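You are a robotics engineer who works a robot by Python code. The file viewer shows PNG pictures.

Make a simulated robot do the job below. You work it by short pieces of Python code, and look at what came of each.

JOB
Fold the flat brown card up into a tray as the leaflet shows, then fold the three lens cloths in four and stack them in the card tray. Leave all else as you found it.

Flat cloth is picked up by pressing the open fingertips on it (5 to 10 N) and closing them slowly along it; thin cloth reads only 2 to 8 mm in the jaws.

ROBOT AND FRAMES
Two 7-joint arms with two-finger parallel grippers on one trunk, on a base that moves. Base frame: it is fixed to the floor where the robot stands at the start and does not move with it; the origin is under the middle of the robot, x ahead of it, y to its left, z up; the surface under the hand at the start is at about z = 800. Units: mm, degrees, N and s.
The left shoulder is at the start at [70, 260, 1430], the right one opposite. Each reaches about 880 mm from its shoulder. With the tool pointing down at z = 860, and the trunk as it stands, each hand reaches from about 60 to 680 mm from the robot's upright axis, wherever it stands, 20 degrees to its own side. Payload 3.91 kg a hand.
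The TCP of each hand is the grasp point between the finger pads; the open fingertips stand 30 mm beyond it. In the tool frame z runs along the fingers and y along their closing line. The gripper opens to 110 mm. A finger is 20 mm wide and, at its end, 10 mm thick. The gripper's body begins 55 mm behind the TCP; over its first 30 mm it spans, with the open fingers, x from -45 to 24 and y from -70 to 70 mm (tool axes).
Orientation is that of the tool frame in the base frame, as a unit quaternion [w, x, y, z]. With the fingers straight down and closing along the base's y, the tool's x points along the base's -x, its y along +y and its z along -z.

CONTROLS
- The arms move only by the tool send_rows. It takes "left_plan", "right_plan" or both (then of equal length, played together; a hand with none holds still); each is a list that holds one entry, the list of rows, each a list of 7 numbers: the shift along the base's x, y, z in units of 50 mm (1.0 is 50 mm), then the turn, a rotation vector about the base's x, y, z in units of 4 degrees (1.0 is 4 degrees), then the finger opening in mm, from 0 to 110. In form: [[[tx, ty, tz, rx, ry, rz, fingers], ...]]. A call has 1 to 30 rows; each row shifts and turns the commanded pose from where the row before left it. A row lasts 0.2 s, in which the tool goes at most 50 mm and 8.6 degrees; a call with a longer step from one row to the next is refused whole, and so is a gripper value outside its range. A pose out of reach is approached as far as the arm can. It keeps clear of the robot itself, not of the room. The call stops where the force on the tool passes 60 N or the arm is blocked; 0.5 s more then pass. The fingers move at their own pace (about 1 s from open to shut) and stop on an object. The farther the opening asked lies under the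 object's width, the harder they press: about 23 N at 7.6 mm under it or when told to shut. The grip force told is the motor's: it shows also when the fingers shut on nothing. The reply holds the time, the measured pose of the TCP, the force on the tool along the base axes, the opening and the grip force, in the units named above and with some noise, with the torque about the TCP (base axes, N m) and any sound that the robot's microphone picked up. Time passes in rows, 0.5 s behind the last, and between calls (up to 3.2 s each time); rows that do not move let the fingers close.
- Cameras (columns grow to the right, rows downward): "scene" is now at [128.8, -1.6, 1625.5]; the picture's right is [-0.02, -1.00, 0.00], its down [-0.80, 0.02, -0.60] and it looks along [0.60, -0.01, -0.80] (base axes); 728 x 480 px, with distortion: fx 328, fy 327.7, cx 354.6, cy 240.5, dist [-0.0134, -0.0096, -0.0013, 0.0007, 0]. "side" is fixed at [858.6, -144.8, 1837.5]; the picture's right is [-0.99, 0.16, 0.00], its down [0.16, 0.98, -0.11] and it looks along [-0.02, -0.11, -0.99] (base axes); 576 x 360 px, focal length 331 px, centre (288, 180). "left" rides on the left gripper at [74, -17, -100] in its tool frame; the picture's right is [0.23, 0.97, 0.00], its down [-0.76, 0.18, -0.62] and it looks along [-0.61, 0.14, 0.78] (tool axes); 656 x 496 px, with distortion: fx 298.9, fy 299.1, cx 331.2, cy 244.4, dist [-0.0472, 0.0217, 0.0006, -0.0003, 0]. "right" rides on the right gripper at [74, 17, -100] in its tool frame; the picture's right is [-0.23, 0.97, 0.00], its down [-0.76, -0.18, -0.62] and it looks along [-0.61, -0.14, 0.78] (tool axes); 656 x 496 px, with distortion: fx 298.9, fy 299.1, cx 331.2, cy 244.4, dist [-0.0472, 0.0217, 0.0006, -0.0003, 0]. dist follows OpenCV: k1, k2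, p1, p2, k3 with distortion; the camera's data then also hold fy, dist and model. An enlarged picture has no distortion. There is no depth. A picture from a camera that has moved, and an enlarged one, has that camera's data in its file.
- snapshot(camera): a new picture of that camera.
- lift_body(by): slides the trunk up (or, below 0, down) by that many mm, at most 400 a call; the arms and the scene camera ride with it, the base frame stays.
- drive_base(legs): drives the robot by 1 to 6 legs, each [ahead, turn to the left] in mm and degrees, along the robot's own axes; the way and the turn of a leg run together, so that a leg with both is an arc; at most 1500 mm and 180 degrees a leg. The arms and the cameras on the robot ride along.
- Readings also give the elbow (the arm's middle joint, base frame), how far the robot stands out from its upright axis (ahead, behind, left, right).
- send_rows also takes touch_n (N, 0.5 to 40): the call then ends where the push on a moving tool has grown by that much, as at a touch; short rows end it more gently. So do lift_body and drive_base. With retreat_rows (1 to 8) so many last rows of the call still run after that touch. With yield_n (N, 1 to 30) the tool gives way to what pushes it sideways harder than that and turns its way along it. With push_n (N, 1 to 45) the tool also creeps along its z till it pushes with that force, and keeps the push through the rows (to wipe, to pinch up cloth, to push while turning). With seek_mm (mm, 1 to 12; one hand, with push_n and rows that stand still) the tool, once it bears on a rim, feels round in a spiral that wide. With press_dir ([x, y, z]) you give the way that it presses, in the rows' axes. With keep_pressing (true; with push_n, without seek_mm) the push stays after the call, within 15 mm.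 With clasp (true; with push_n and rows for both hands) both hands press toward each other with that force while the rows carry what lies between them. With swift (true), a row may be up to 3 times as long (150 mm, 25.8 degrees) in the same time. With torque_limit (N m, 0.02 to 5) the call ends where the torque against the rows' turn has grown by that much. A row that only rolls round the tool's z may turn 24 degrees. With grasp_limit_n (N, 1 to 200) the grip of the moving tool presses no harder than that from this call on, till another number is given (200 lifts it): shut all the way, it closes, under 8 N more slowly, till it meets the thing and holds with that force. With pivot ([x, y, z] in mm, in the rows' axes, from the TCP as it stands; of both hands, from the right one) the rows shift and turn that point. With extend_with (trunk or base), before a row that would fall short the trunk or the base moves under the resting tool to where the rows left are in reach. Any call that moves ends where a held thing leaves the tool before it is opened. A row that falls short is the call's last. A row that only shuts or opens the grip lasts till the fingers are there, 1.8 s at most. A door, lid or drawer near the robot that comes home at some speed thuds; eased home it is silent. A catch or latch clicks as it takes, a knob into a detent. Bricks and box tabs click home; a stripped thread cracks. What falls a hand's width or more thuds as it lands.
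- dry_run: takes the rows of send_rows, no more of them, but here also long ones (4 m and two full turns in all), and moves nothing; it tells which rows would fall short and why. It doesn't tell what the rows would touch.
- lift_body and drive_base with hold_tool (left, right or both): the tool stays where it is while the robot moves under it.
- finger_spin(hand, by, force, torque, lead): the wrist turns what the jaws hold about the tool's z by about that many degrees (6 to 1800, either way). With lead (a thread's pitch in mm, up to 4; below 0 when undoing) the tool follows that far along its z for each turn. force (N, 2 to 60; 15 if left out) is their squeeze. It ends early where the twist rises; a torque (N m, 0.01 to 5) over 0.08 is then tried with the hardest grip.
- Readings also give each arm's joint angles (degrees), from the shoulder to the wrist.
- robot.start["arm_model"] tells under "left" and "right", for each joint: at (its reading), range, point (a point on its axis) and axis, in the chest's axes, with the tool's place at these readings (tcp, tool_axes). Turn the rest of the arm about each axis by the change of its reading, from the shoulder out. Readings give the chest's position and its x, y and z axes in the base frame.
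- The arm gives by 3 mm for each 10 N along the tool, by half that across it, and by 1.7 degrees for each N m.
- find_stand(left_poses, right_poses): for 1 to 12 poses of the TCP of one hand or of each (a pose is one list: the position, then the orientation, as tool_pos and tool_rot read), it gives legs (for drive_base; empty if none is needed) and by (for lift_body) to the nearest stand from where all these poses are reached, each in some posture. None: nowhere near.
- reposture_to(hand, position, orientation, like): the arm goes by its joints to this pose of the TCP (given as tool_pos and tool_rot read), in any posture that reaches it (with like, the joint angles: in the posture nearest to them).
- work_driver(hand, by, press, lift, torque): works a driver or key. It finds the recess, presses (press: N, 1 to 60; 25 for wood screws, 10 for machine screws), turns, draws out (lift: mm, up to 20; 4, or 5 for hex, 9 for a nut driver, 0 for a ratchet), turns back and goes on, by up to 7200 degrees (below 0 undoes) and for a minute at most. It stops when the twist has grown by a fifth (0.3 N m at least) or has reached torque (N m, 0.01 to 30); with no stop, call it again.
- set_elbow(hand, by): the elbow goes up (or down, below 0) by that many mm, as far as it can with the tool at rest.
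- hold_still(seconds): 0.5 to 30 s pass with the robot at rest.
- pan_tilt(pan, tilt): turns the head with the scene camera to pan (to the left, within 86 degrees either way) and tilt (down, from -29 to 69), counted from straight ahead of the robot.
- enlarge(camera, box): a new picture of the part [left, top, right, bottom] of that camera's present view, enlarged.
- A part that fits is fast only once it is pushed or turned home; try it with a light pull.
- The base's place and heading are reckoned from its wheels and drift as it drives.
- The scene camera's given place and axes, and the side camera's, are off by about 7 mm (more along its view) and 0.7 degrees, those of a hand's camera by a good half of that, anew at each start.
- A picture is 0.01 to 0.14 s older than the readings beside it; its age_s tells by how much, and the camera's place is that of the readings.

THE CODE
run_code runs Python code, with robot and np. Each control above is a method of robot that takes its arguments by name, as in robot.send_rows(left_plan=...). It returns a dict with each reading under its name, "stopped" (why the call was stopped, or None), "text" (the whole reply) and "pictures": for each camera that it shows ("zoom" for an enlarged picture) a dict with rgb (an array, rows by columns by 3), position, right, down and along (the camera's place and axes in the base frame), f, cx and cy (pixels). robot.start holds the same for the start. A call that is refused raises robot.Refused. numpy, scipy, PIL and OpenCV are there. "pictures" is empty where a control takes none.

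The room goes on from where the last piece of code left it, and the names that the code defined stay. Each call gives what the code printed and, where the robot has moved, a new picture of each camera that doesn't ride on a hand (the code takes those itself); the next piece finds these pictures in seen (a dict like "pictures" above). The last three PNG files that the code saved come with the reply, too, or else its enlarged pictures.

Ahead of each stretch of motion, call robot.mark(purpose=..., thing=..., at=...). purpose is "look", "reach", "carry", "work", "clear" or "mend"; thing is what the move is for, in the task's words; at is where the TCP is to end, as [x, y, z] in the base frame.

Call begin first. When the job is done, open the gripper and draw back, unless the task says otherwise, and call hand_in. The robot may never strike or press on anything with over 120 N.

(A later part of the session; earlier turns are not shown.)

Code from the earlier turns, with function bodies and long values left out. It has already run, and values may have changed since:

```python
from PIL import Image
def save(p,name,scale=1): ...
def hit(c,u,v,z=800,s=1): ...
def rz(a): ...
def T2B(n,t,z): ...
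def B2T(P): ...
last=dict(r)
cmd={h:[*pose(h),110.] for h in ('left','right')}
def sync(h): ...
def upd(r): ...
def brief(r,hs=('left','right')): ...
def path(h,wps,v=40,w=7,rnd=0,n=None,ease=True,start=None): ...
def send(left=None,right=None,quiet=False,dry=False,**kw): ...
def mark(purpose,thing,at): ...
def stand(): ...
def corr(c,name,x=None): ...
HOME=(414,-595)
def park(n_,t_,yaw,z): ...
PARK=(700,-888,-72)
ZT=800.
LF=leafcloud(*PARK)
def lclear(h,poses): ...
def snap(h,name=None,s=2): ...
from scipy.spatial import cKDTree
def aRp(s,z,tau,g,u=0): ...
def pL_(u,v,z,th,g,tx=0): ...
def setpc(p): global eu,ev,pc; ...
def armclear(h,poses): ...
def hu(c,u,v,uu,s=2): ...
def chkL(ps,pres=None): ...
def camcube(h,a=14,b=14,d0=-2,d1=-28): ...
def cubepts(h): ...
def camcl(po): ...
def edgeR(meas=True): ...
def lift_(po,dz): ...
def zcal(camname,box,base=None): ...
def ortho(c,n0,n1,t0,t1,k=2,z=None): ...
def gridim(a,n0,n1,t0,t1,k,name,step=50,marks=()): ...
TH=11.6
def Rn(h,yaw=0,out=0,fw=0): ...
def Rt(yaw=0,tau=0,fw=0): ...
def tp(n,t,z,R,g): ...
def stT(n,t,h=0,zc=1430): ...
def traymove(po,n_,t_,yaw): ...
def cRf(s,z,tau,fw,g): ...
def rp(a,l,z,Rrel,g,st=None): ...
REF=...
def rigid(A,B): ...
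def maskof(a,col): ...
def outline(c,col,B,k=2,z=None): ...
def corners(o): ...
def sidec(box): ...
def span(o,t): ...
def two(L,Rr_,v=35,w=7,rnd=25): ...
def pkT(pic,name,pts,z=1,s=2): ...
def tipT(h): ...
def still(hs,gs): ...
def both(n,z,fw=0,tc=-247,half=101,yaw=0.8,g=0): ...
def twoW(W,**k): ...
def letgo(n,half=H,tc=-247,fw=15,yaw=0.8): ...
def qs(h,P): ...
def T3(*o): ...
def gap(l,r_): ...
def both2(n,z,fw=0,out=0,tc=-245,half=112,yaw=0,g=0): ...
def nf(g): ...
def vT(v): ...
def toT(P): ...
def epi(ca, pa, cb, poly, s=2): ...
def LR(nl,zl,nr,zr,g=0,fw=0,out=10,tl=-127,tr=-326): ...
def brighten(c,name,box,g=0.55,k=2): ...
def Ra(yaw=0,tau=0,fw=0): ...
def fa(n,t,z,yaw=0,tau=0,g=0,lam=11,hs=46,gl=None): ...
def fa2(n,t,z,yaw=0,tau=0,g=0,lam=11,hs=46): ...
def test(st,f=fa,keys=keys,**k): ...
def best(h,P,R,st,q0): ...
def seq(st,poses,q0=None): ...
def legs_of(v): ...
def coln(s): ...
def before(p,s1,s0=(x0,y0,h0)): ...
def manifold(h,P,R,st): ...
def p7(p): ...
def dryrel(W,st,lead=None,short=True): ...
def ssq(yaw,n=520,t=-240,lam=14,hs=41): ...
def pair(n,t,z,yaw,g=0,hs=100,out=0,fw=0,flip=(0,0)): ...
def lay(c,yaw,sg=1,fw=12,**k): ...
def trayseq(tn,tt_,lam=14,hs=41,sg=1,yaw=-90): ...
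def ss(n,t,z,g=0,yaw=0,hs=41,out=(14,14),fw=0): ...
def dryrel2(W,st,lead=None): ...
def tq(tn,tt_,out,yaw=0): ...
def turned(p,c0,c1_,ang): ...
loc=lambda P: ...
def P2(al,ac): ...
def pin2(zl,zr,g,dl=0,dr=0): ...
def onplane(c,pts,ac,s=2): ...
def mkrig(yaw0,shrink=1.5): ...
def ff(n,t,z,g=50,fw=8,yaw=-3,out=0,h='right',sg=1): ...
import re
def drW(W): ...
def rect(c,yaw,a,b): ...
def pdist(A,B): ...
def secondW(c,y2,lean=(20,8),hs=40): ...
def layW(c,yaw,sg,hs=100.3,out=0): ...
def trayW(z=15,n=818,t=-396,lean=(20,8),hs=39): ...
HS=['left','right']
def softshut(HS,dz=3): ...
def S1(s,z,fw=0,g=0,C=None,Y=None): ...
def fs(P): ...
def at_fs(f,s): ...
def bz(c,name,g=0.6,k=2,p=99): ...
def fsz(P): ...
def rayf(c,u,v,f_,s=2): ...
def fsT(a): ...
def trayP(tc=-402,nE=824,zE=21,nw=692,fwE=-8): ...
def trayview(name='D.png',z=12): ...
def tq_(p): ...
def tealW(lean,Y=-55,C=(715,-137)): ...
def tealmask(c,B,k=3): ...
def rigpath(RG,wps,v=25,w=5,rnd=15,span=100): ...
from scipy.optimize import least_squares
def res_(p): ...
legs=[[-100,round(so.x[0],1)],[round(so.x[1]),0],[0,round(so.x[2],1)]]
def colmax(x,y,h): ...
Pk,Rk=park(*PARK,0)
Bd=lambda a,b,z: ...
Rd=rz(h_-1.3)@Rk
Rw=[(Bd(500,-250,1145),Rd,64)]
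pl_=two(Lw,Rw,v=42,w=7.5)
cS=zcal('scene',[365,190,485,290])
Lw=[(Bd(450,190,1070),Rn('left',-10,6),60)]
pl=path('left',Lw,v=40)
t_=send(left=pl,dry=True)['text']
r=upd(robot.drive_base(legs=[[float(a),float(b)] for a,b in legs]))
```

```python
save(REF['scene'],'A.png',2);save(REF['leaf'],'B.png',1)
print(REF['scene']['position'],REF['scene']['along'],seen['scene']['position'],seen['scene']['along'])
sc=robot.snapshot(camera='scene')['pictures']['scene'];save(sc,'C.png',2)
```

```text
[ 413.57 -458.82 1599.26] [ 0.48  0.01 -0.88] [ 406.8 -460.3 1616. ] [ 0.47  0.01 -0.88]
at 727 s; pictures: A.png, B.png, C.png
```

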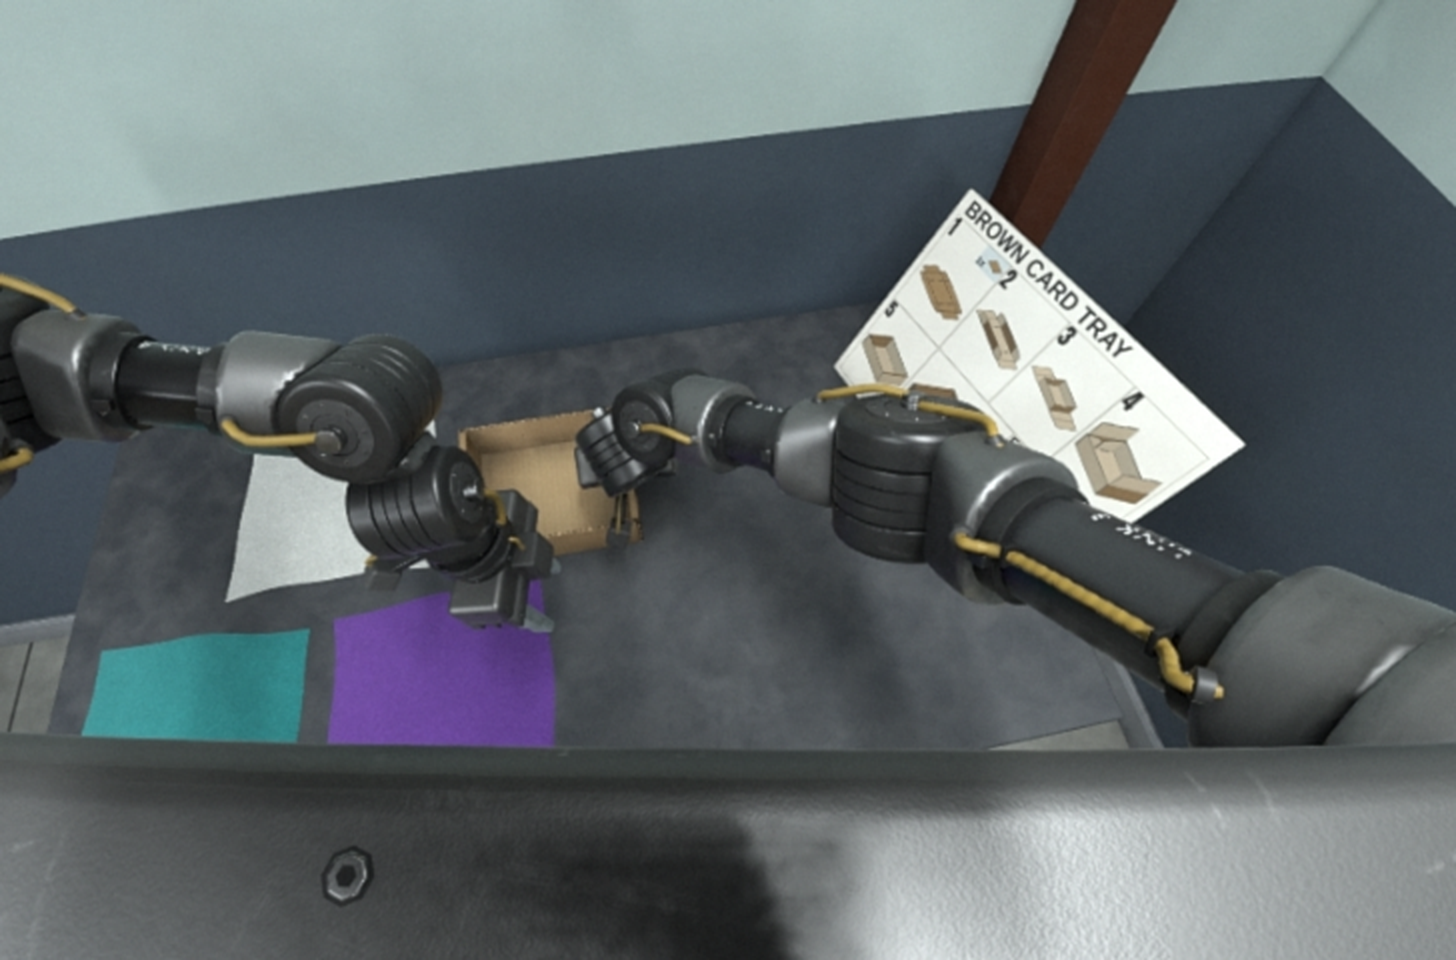

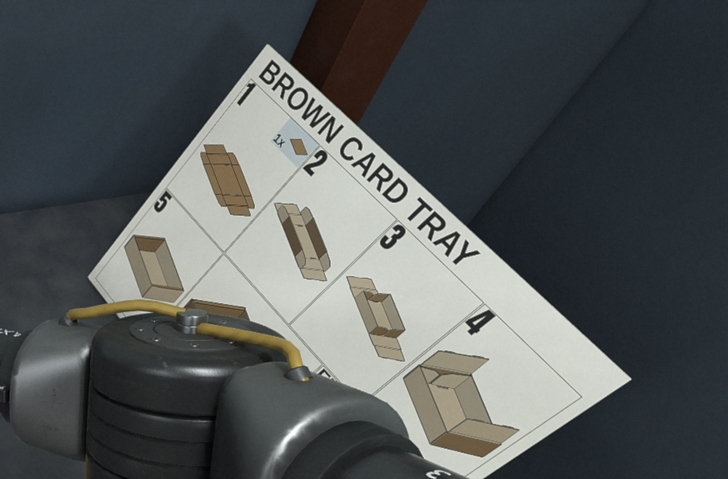

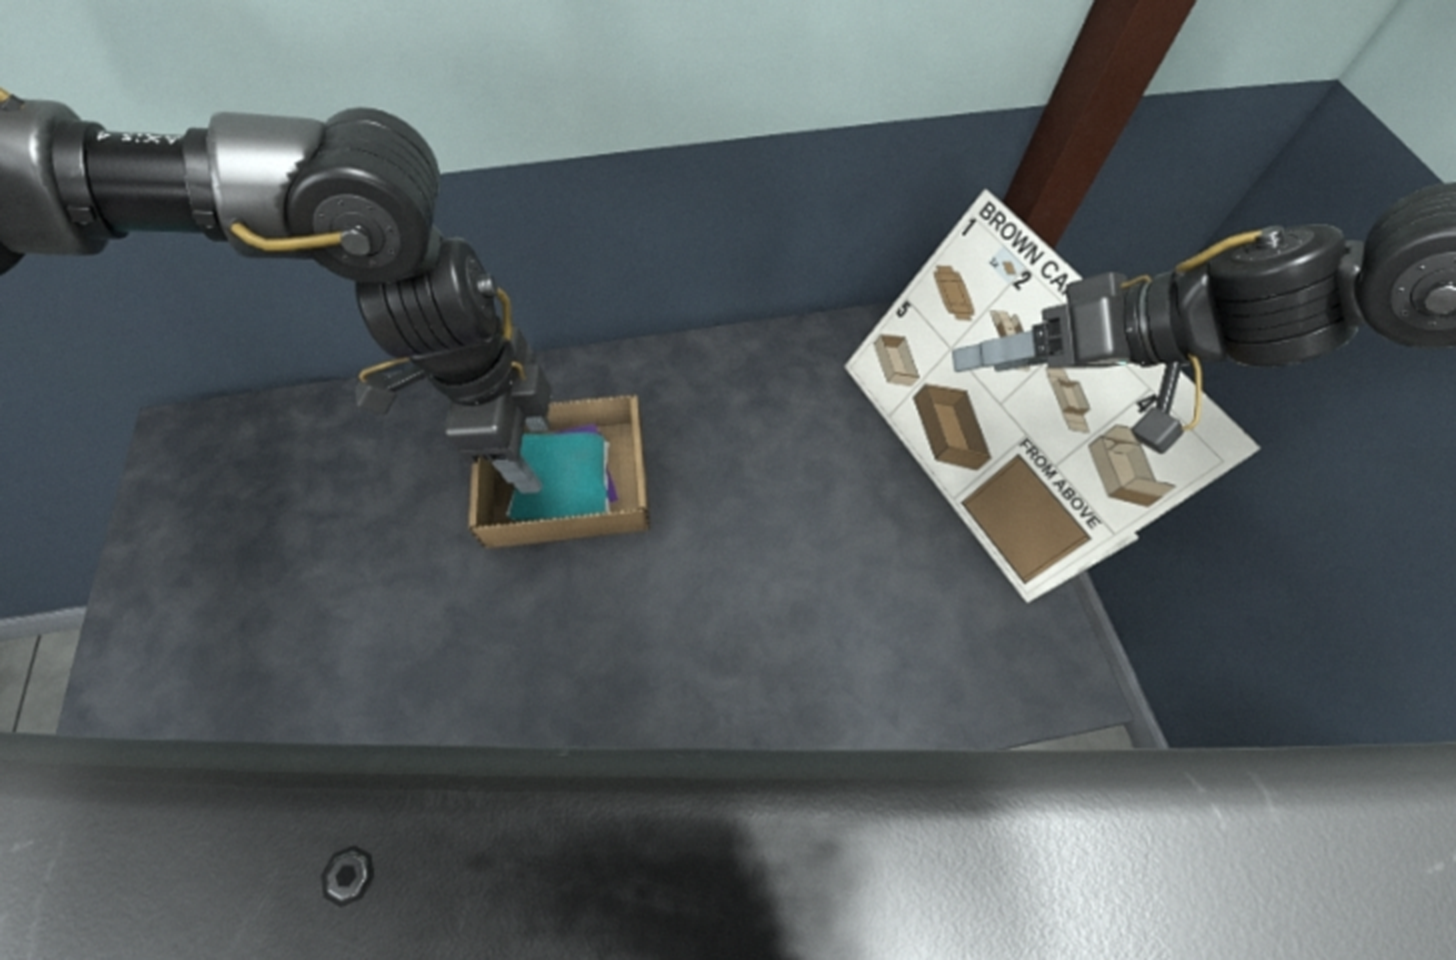

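```python
cA=REF['scene'];cC=corr(sc,'scene');print(cA['position'],cC['position'])
pts=[((971,188),(985,190),1064),((1246,444),(1260,447),1064),((834,367),(845,367),803),((1122,719),(1131,724),800)]
PA=np.array([hit(cA,*a,z,2) for a,b,z in pts]);PC=np.array([hit(cC,*b,z,2) for a,b,z in pts]);print(PA.round(1),(PC-PA).round(1))
so=least_squares(lambda p:((PA-PA.mean(0))@rz(p[0]).T+PA.mean(0)+[p[1],p[2],0]-PC)[:,:2].ravel(),[0,0,0]);print(so.x,so.fun.round(1))
mA=PA.mean(0);DR=so.x
def o2n(P,R=None):
    Q=rz(DR[0])@(np.array(P)-mA)+mA+[DR[1],DR[2],0];return Q if R is None else (Q,rz(DR[0])@R)
print('model top corners (old frame)',LF[-1],LF[LF[:,2]>1063].min(0),LF[LF[:,2]>1063].max(0))
Pk,Rk=o2n(*park(*PARK,0));print(Pk)
e=PC[1]-PC[0];e/=np.linalg.norm(e);nrm=np.cross(e,[0,0,1]);print('edge dir',e.round(3),'tool y',Rk[:,1].round(3),'TCP from the top edge',(Pk-PC[0])@e,(Pk-PC[0])@nrm,np.linalg.norm(PC[1]-PC[0]))
print('tray corners now',[B2T(hit(cC,u,v,ZT+z,2))[:2].round() for u,v,z in ((487,547,0),(646,531,0),(637,396,64))])
save(robot.start['pictures']['side'],'A.png',2)
```

```text
[ 413.57 -458.82 1599.26] [ 410.83 -453.1  1598.25]
[[1122.4 -761.4 1064. ]
 [ 757.5 -968.6 1064. ]
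 [1048.  -631.1  803. ]
 [ 542.9 -935.7  800. ]] [[-6.  -6.7  0. ]
 [-4.  -4.3  0. ]
 [-2.5 -7.6 -0. ]
 [-6.1 -2.2  0. ]]
[-0.45 -4.62 -5.2 ] [ 1.8 -0.5 -1.8 -0.  -0.6  1.   0.6 -0.4]
model top corners (old frame) [1127.39 -759.05 1064.  ] [ 755.24 -970.45 1064.  ] [1127.39 -759.05 1064.  ]
[ 916.18 -875.38 1056.  ]
edge dir [-0.87 -0.49  0.  ] tool y [-0.42  0.76  0.5 ] TCP from the top edge 227.1705952036219 4.976015635663695 416.73922578116844
tray corners now [array([ 690., -294.]), array([ 678., -503.]), array([ 851., -518.])]
at 727 s; pictures: A.png
```

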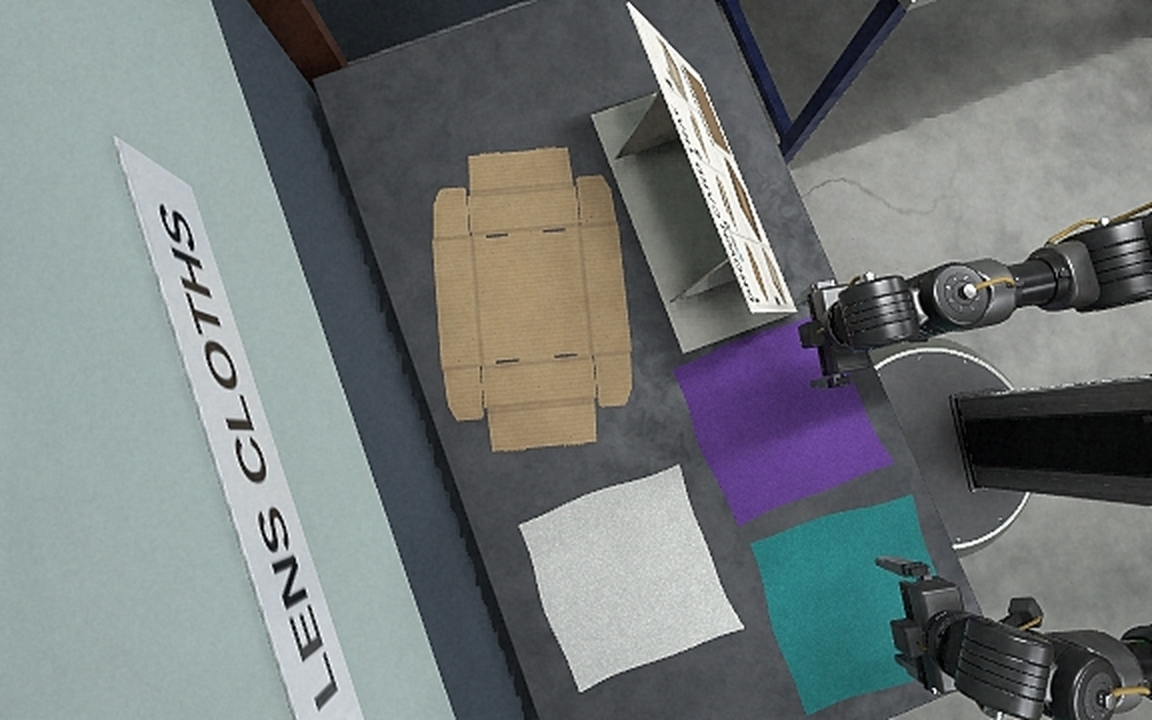

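```python
LF_old=LF.copy();LF=np.array([o2n(p) for p in LF_old]);LFt=cKDTree(LF)
pk=lambda n_,t_,yw,z,g=0:(*o2n(*park(n_,t_,yw,z)),g)
TRAY=np.array([(690,-294),(862,-303),(851,-518),(678,-503)],float)
def foot(n_,t_,yw):
    P=[T2B(n_,t_,0)+rz(TH+yw)@np.array([a,b,0]) for a,b in ((0,214),(196,214),(196,-214),(0,-214))];return np.array([B2T(o2n(p))[:2] for p in P])
CW=np.array([(*PARK,0),(*PARK,24),(595,-822,-48,30),(480,-700,-18,30),(*HOME,0,22),(*HOME,0,6)],float)
print([round(pdist(foot(*(a+(b-a)*s)[:3]),TRAY)) for a,b in zip(CW[1:-1],CW[2:]) for s in (0,.25,.5,.75)])
zt=Rk[:,2]
Rw=[(np.array([850,-860,1150.]),Rk,64),(Pk-95*zt,Rk,64),(Pk-60*zt,Rk,56)]
x_,y_,h_=last['robot x, y, heading']
Lw=[(Bd(420,380,1080),Rn('left',-10,10),60)]
pl_=two(Lw,Rw,v=36,w=7,rnd=18)
print(lclear('right',pl_['right']),[a[1] for a in armclear('right',pl_['right'])])
send(**pl_,dry=True)
send(right=Rw+[(Pk,Rk,24)]+[pk(*c) for c in CW[1:]]+[(pk(*HOME,0,0)[0]-80*pk(*HOME,0,0)[1][:,2],pk(*HOME,0,0)[1],60)],dry=True)
```

```text
[313, 272, 236, 204, 174, 128, 87, 69, 39, 7, 7, 41, 70, 70, 70, 70]
[144, 121, 98, 82, 63, 39, 29, 40, 35, 29] [164, 146, 128, 115, 108, 102, 97, 97, 83, 71]
every row is in reach
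every row is in reach
at 727 s; pictures: scene, side
```

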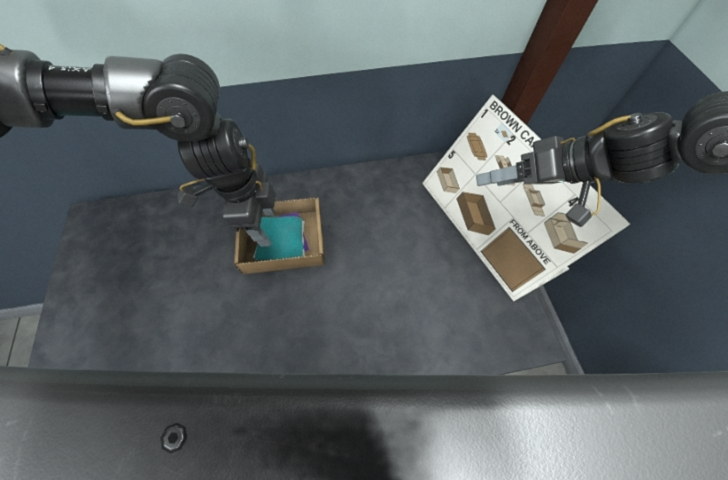

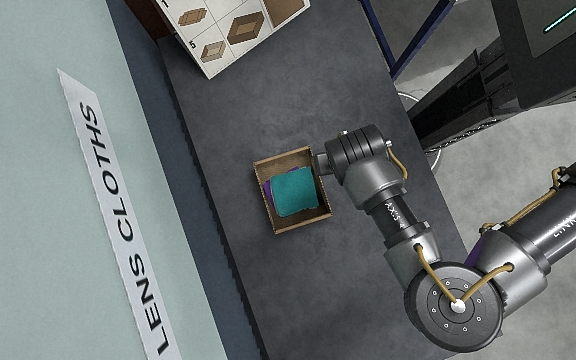

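```python
CW=np.array([(*PARK,0),(*PARK,24),(585,-830,-46,28),(465,-760,-17,28),(418,-675,-3,26),(*HOME,0,18),(*HOME,0,6)],float)
print([round(pdist(foot(*(a+(b-a)*s)[:3]),TRAY)) for a,b in zip(CW[1:-1],CW[2:]) for s in (0,.25,.5,.75)])
send(right=Rw+[(Pk,Rk,24)]+[pk(*c) for c in CW[1:]],dry=True)
mark('reach','leaflet',Pk)
r=send(**pl_)
pR=snap('right','R.png',2)
cS=zcal('scene',[400,70,650,310]);save(cS,'S.png',1)
```

```text
[313, 273, 238, 207, 177, 146, 122, 116, 99, 72, 43, 32, 56, 60, 64, 67, 70, 70, 70, 70]
every row is in reach
t 730.2 stopped: None
  left [ 697.   -73.5 1080. ] z [0.007, -0.17, -0.985] F [0.0, -0.4, 0.1] M [0.06, -0.02, 0.0] w 59.5 g 0.0 q [87.4, 63.6, -106.8, 115.2, -65.5, -2.9, 49.7] el [537.0, 129.0, 1415.0]
  right [ 897.7 -913.1 1099. ] z [0.302, 0.638, -0.708] F [0.1, 0.0, 1.6] M [-0.12, 0.06, 0.04] w 55.5 g 0.0 q [76.0, 59.9, -95.5, 64.1, -43.1, 38.1, 87.1] el [582.0, -1028.0, 1377.0]
  > left joints allow a turn about the tool's z of: [220.0, -120.0]
  > right joints allow a turn about the tool's z of: [110.0, -290.0]
  > stops so far: 6, the hardest at 78 N
at 730 s; pictures: scene, side, R.png, S.png
```

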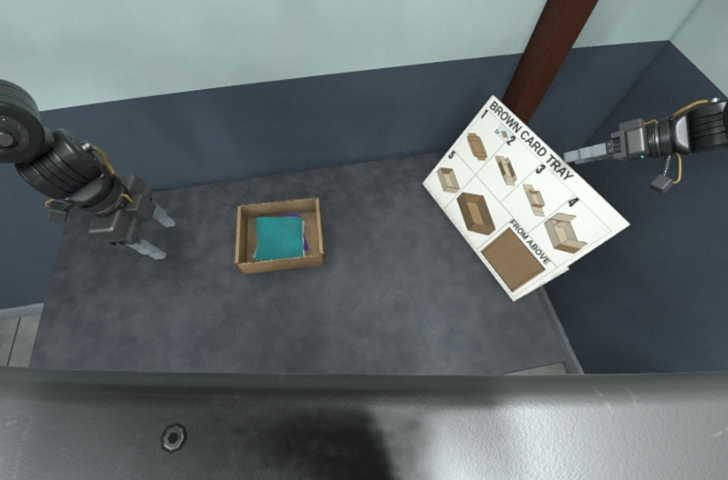

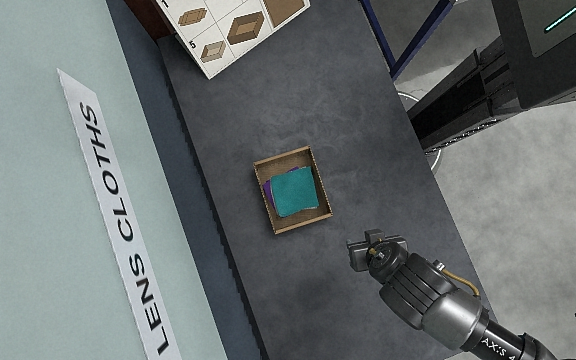

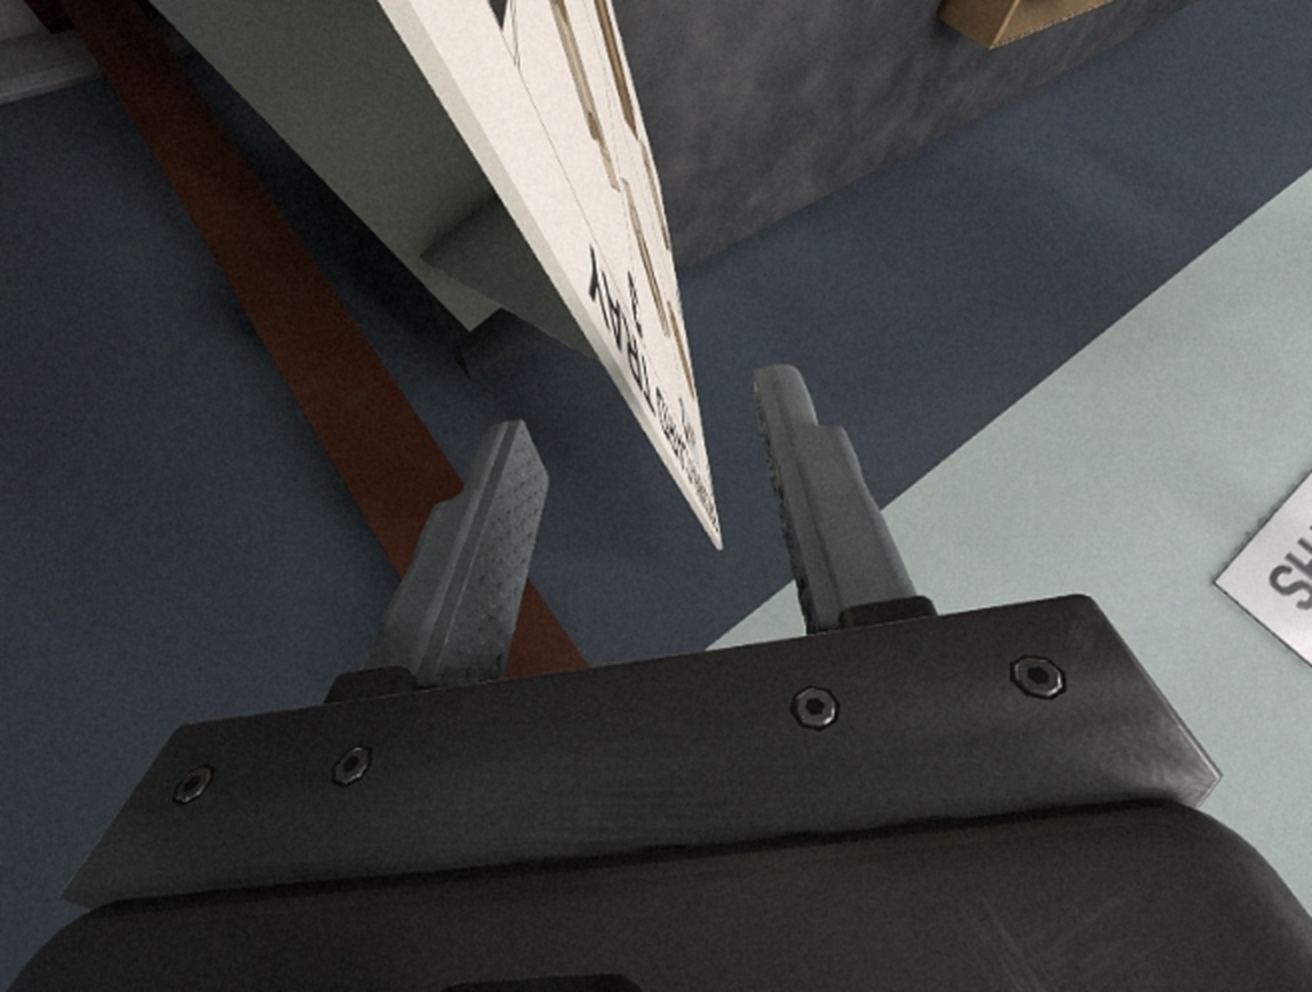

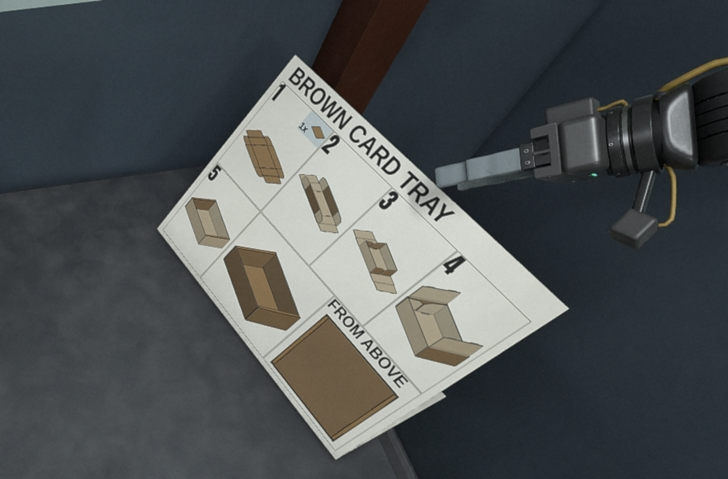

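```python
cr=corr(pR,'right')
off=[float((hit(cr,u,v,1064,2)-Pk)@Rk[:,1]) for u,v in ((390,0),(505,195),(612,370),(719,547))];print(np.round(off,1),[round(float((hit(cr,u,v,1064,2)-Pk)@e)) for u,v in ((390,0),(505,195),(612,370),(719,547))])
dy=float(np.mean(off[1:3]));assert abs(dy)<6
Pg=Pk+dy*Rk[:,1]
r=send(right=path('right',[(Pg-25*zt,Rk,36),(Pg,Rk,24)],v=18),quiet=True)
r=send(**still(['right'],[12,0,0]),grasp_limit_n=200)
pR=snap('right','R.png',1)
```

```text
[-4.2 -4.4 -4.  -2.7] [114, 85, 26, -222]
t 732.8 stopped: None
  right [ 917.3 -878.3 1054.1] z [0.304, 0.639, -0.706] F [-0.4, 0.3, 1.9] M [-0.11, 0.07, 0.0] w 2.9 g 23.6 q [70.4, 53.6, -93.9, 59.1, -38.5, 36.5, 87.5] el [607.0, -1002.0, 1347.0]
  > right joints allow a turn about the tool's z of: [120.0, -290.0]
  > stops so far: 6, the hardest at 78 N
at 733 s; pictures: scene, side, R.png
```

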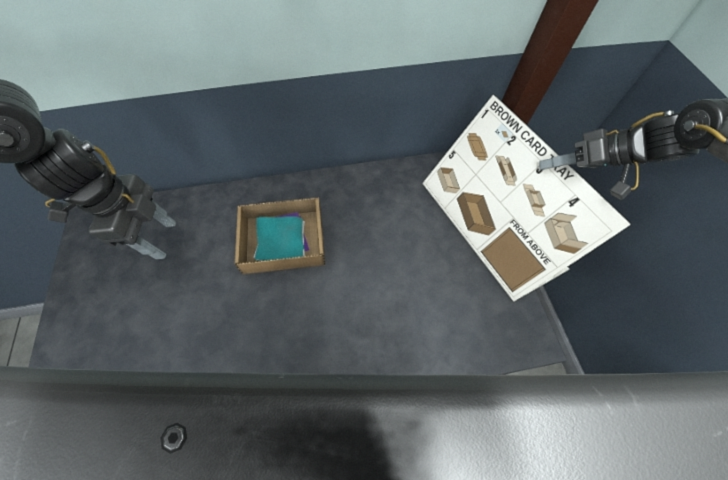

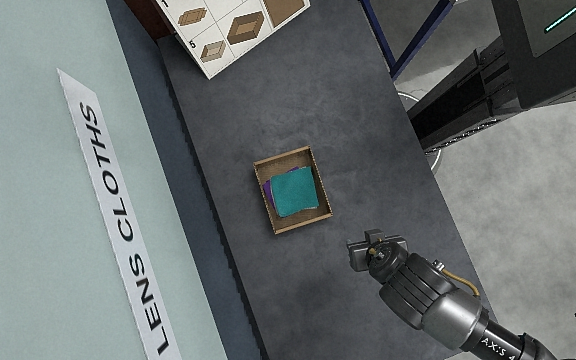

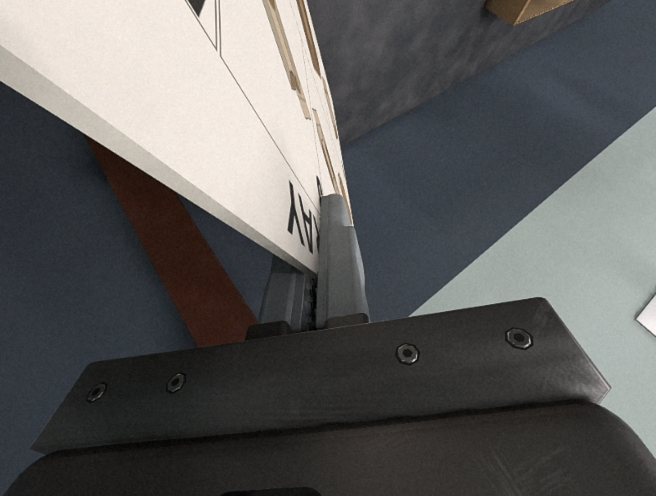

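```python
def pk2(n_,t_,yw,z,g=0):
    P,R,_=pk(n_,t_,yw,z);return (P+dy*R[:,1],R,g)
dense=[a+(b-a)*s for a,b in zip(CW[:-1],CW[1:]) for s in (1/3,2/3,1)];dense[-1][3]=8
pl=path('right',[pk2(*c) for c in dense],v=22,w=4.5,rnd=14);print(len(pl))
t_=send(right=pl,dry=True)['text'];assert t_.startswith('every')
mark('carry','leaflet',pk2(*HOME,0,0)[0])
r=send(right=pl)
s1=robot.snapshot(camera='side')['pictures']['side']['rgb'];s0=robot.start['pictures']['side']['rgb']
bx=(slice(0,200),slice(270,430));im=np.concatenate([s0[bx],s1[bx],(s0[bx]//2+s1[bx]//2)],1);Image.fromarray(im).resize((im.shape[1]*3,im.shape[0]*3),Image.LANCZOS).save('A.png')
```

```text
26
every row is in reach
t 738.5 stopped: None
  right [ 677.9 -492.3 1062. ] z [-0.512, 0.491, -0.705] F [0.1, -0.1, -1.5] M [-0.09, -0.25, 0.02] w 2.9 g 23.0 q [76.6, 22.4, -104.1, 97.1, -49.9, 25.0, 76.3] el [717.0, -829.0, 1342.0]
  > right joints allow a turn about the tool's z of: [100.0, -260.0]
  > stops so far: 6, the hardest at 78 N
at 738 s; pictures: scene, side, A.png
```

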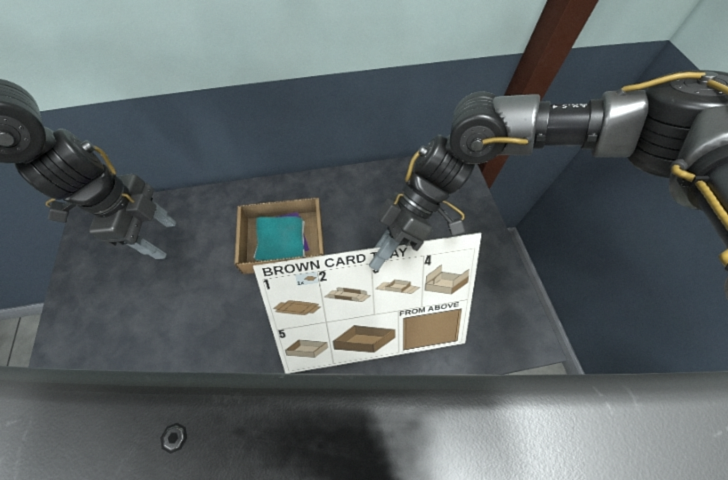

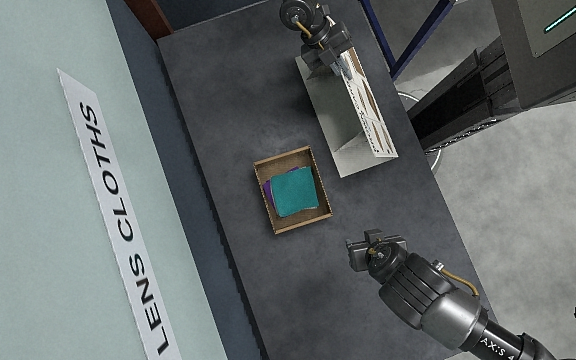

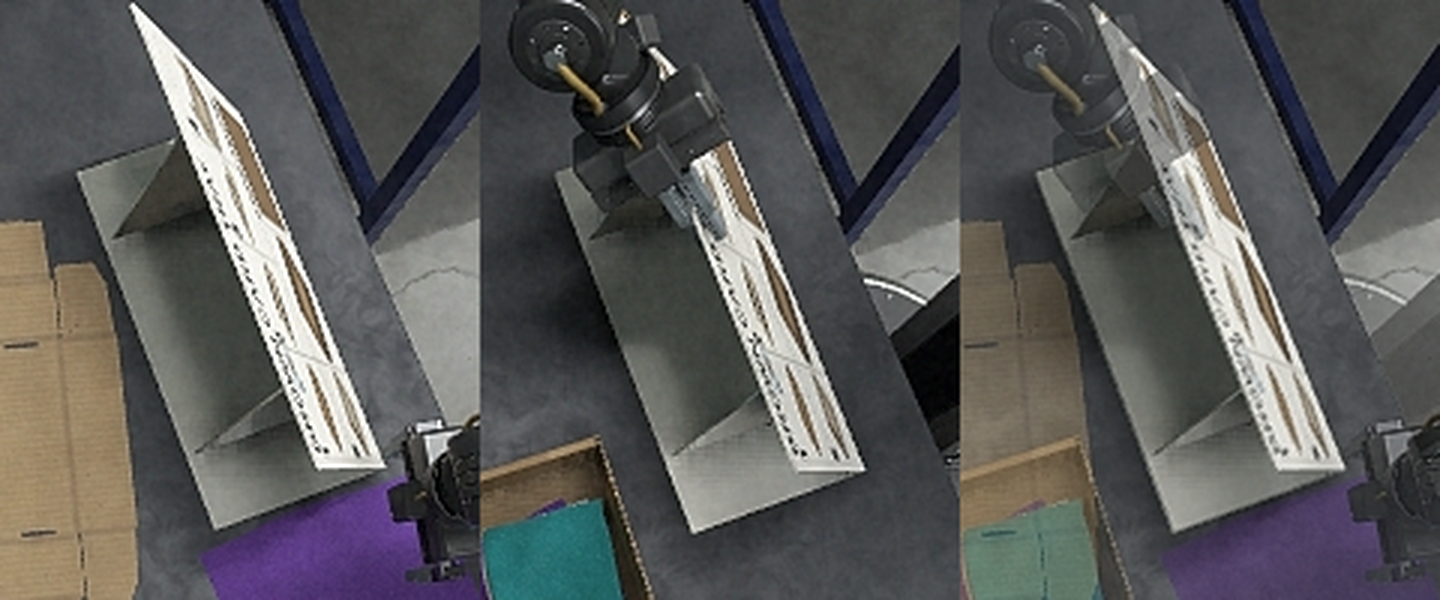

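```python
P,R_,g=cmd['right']
r=send(right=[(P-[0,0,k],R_,0) for k in (2.5,5,7,9,11,13)],touch_n=3)
print(r['text'][:300])
```

```text
t 740.2 stopped: stopped in row 6 (right hand): the force on the tool changed by as much as was asked; the commanded pose now lies on the row's line, as far along as the tool got
  right [ 678.6 -491.9 1054.6] z [-0.513, 0.491, -0.705] F [0.0, -0.3, -1.5] M [-0.06, -0.26, 0.0] w 2.9 g 23.5 q [76.0, 22.1, -104.4, 96.1, -49.8, 24.9, 75.4] el [717.0, -827.0, 1337.0]
  > right joints allow a turn about the tool's z of: [100.0, -260.0]
  > stops so far: 6, the hardest at 78 N
  > stopped in row 6 (right hand): the force on the tool changed by as much as was asked; the commanded pose now lies on the row's line, as far along as the tool got
t: 740.2
left_tool_pos: [697.9, -73.5, 1079.3]
left_tool_rot: [0.062, 0.695, 0.714, -0.059]
left_wrist_force: [-0.2, -0.4, 0.1]
left_ft_torque: [0.06, -0.04, 0.0]
left_gripper_width: 59.5
left_grip_force: 0.0
left_joint angles: [87.4, 63.5, -106.8, 115.1, -65.4, -2.9, 49.7]
left_elbow: [538.0, 129.0
at 740 s; pictures: scene, side
```

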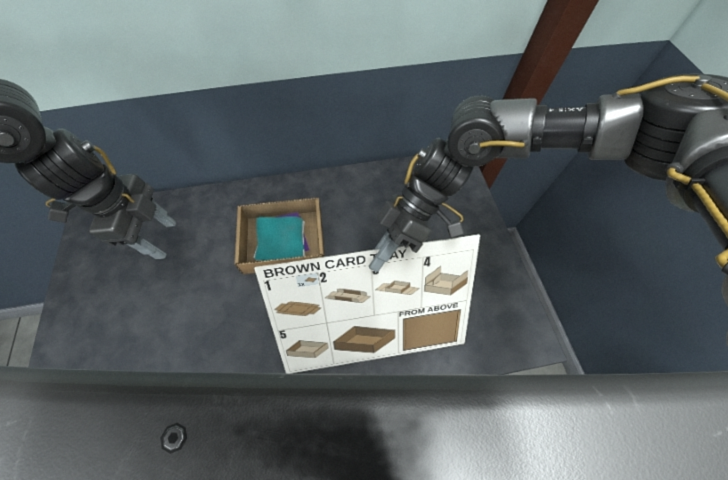

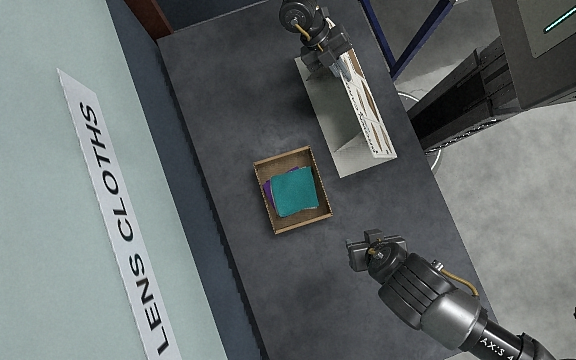

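```python
P,R_,g=cmd['right'];P=P-[0,0,0.8];z_=R_[:,2]
pl=[(P,R_,0),(P,R_,14),(P,R_,30)]
sv=list(cmd['right']);cmd['right']=[P,R_,30.]
pl+=path('right',[(P-85*z_,R_,60),(P-130*z_+[-30,-70,45],R_,70)],v=30,rnd=20);cmd['right']=sv
t_=send(right=pl,dry=True)['text'];assert t_.startswith('every')
mark('clear','leaflet',pl[-1][0])
r=send(right=pl)
s1=robot.snapshot(camera='side')['pictures']['side']['rgb']
im=np.concatenate([s0[bx],s1[bx],(s0[bx]//2+s1[bx]//2)],1);Image.fromarray(im).resize((im.shape[1]*3,im.shape[0]*3),Image.LANCZOS).save('A.png')
cD2=sidec([240,135,350,245]);bz(cD2,'D.png',0.8,2)
im=np.concatenate([s0,s1],0);Image.fromarray(im).resize((im.shape[1]*2,im.shape[0]*2),Image.LANCZOS).save('B.png')
```

```text
every row is in reach
t 744.1 stopped: None
  right [ 714.3 -625.6 1190.4] z [-0.512, 0.483, -0.71] F [0.1, -0.3, 1.0] M [-0.02, -0.07, 0.0] w 69.0 g 0.2 q [93.3, 40.1, -102.6, 104.4, -61.3, 41.7, 71.1] el [679.0, -934.0, 1443.0]
  > right joints allow a turn about the tool's z of: [100.0, -250.0]
  > stops so far: 6, the hardest at 78 N
at 744 s; pictures: scene, side, A.png, D.png, B.png
```

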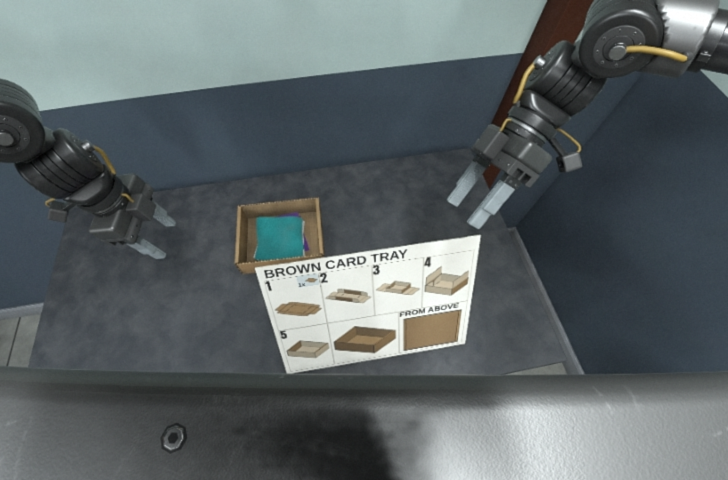

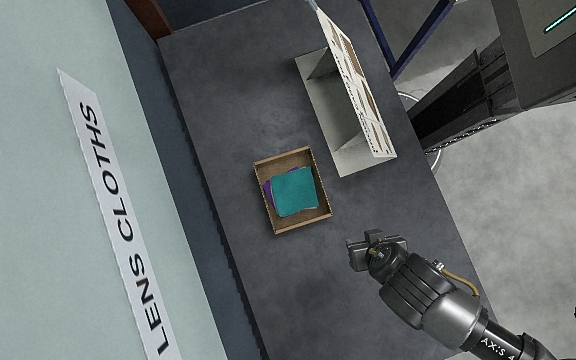

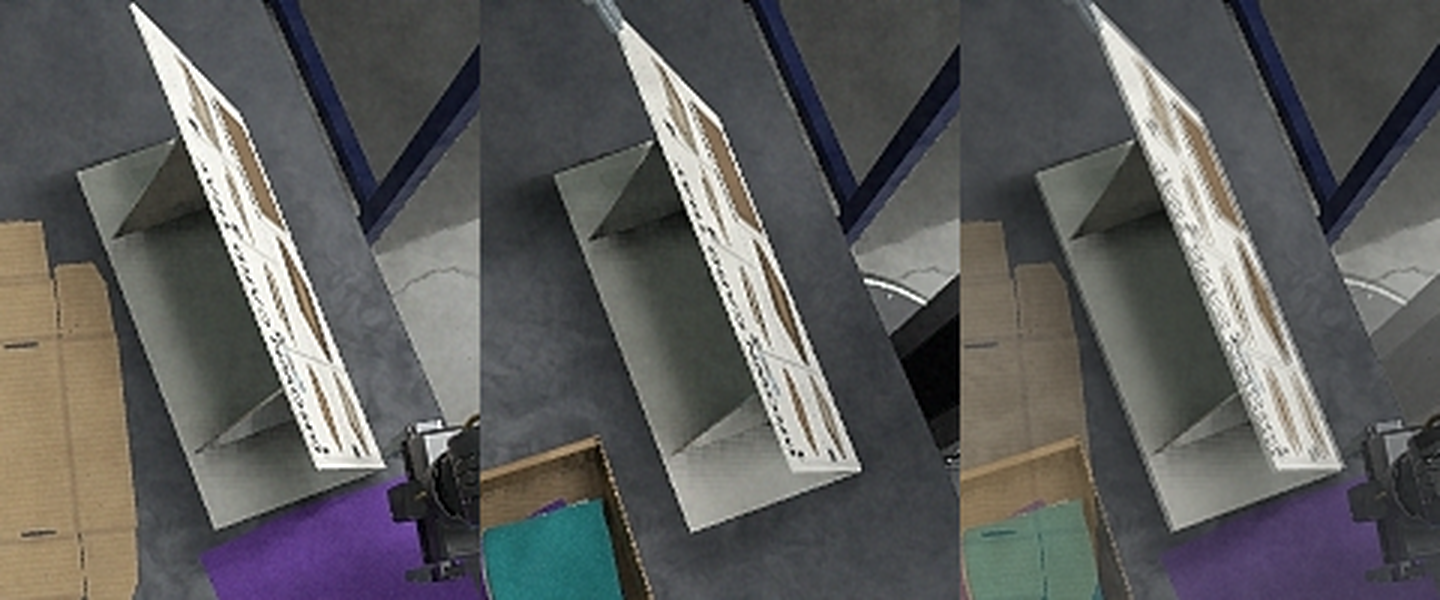

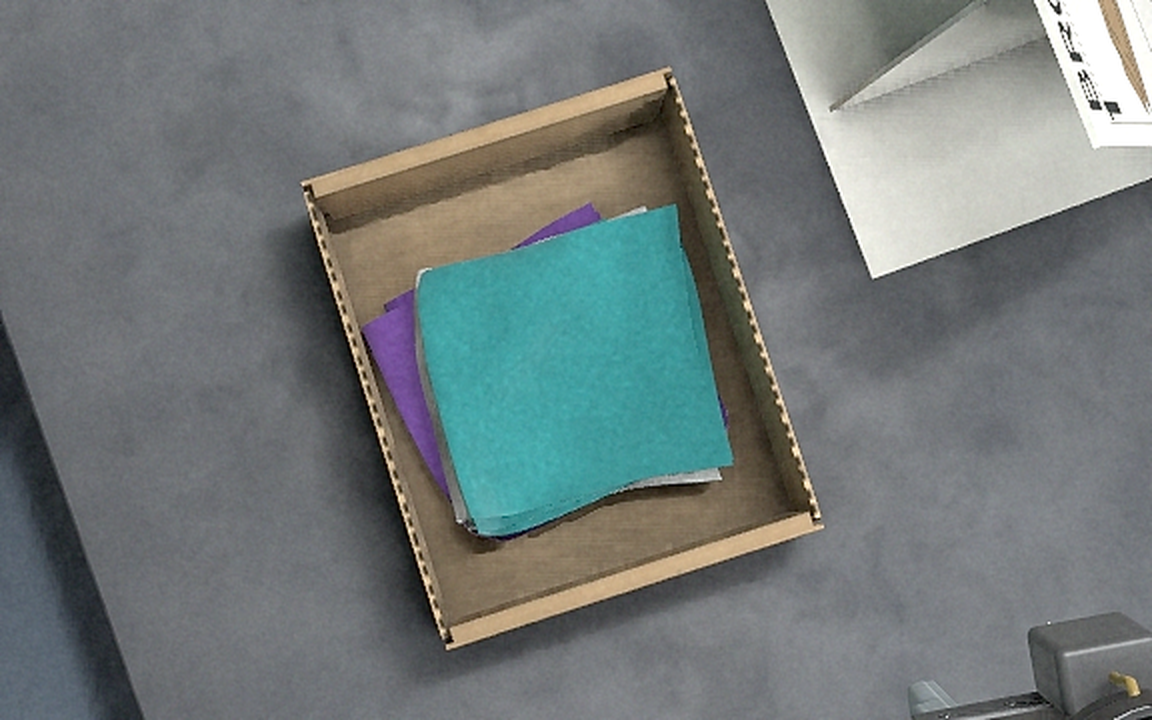

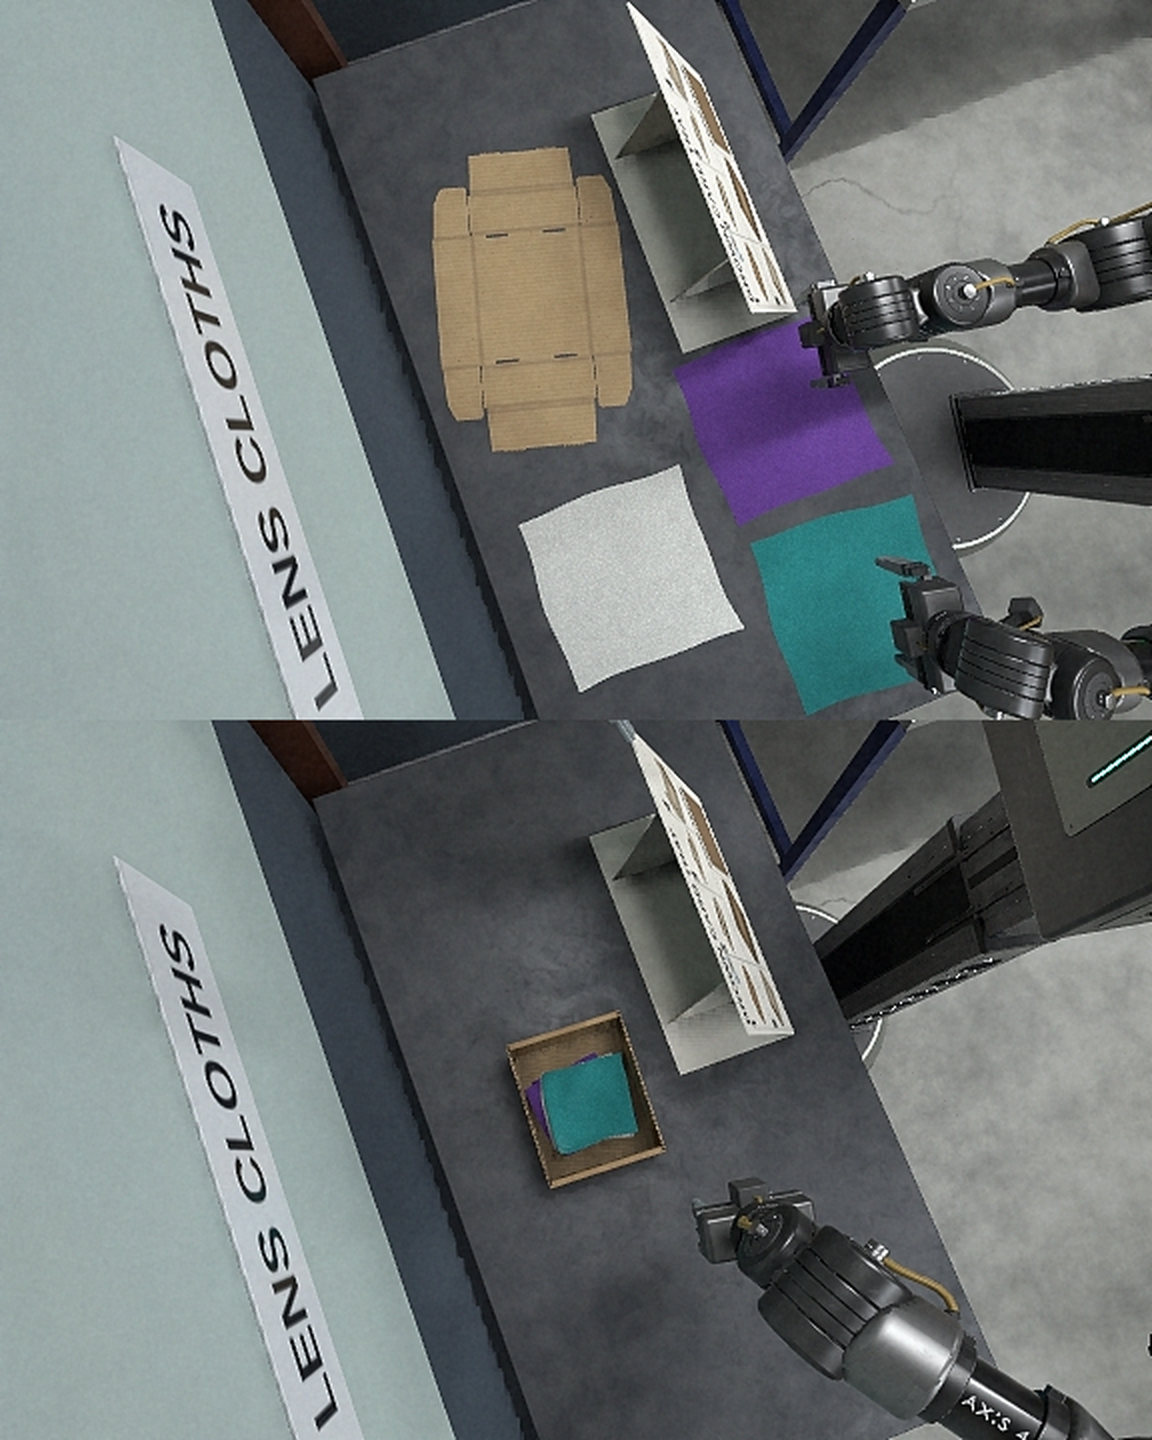

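Request:
hand_in()

```text
Handed in.
```

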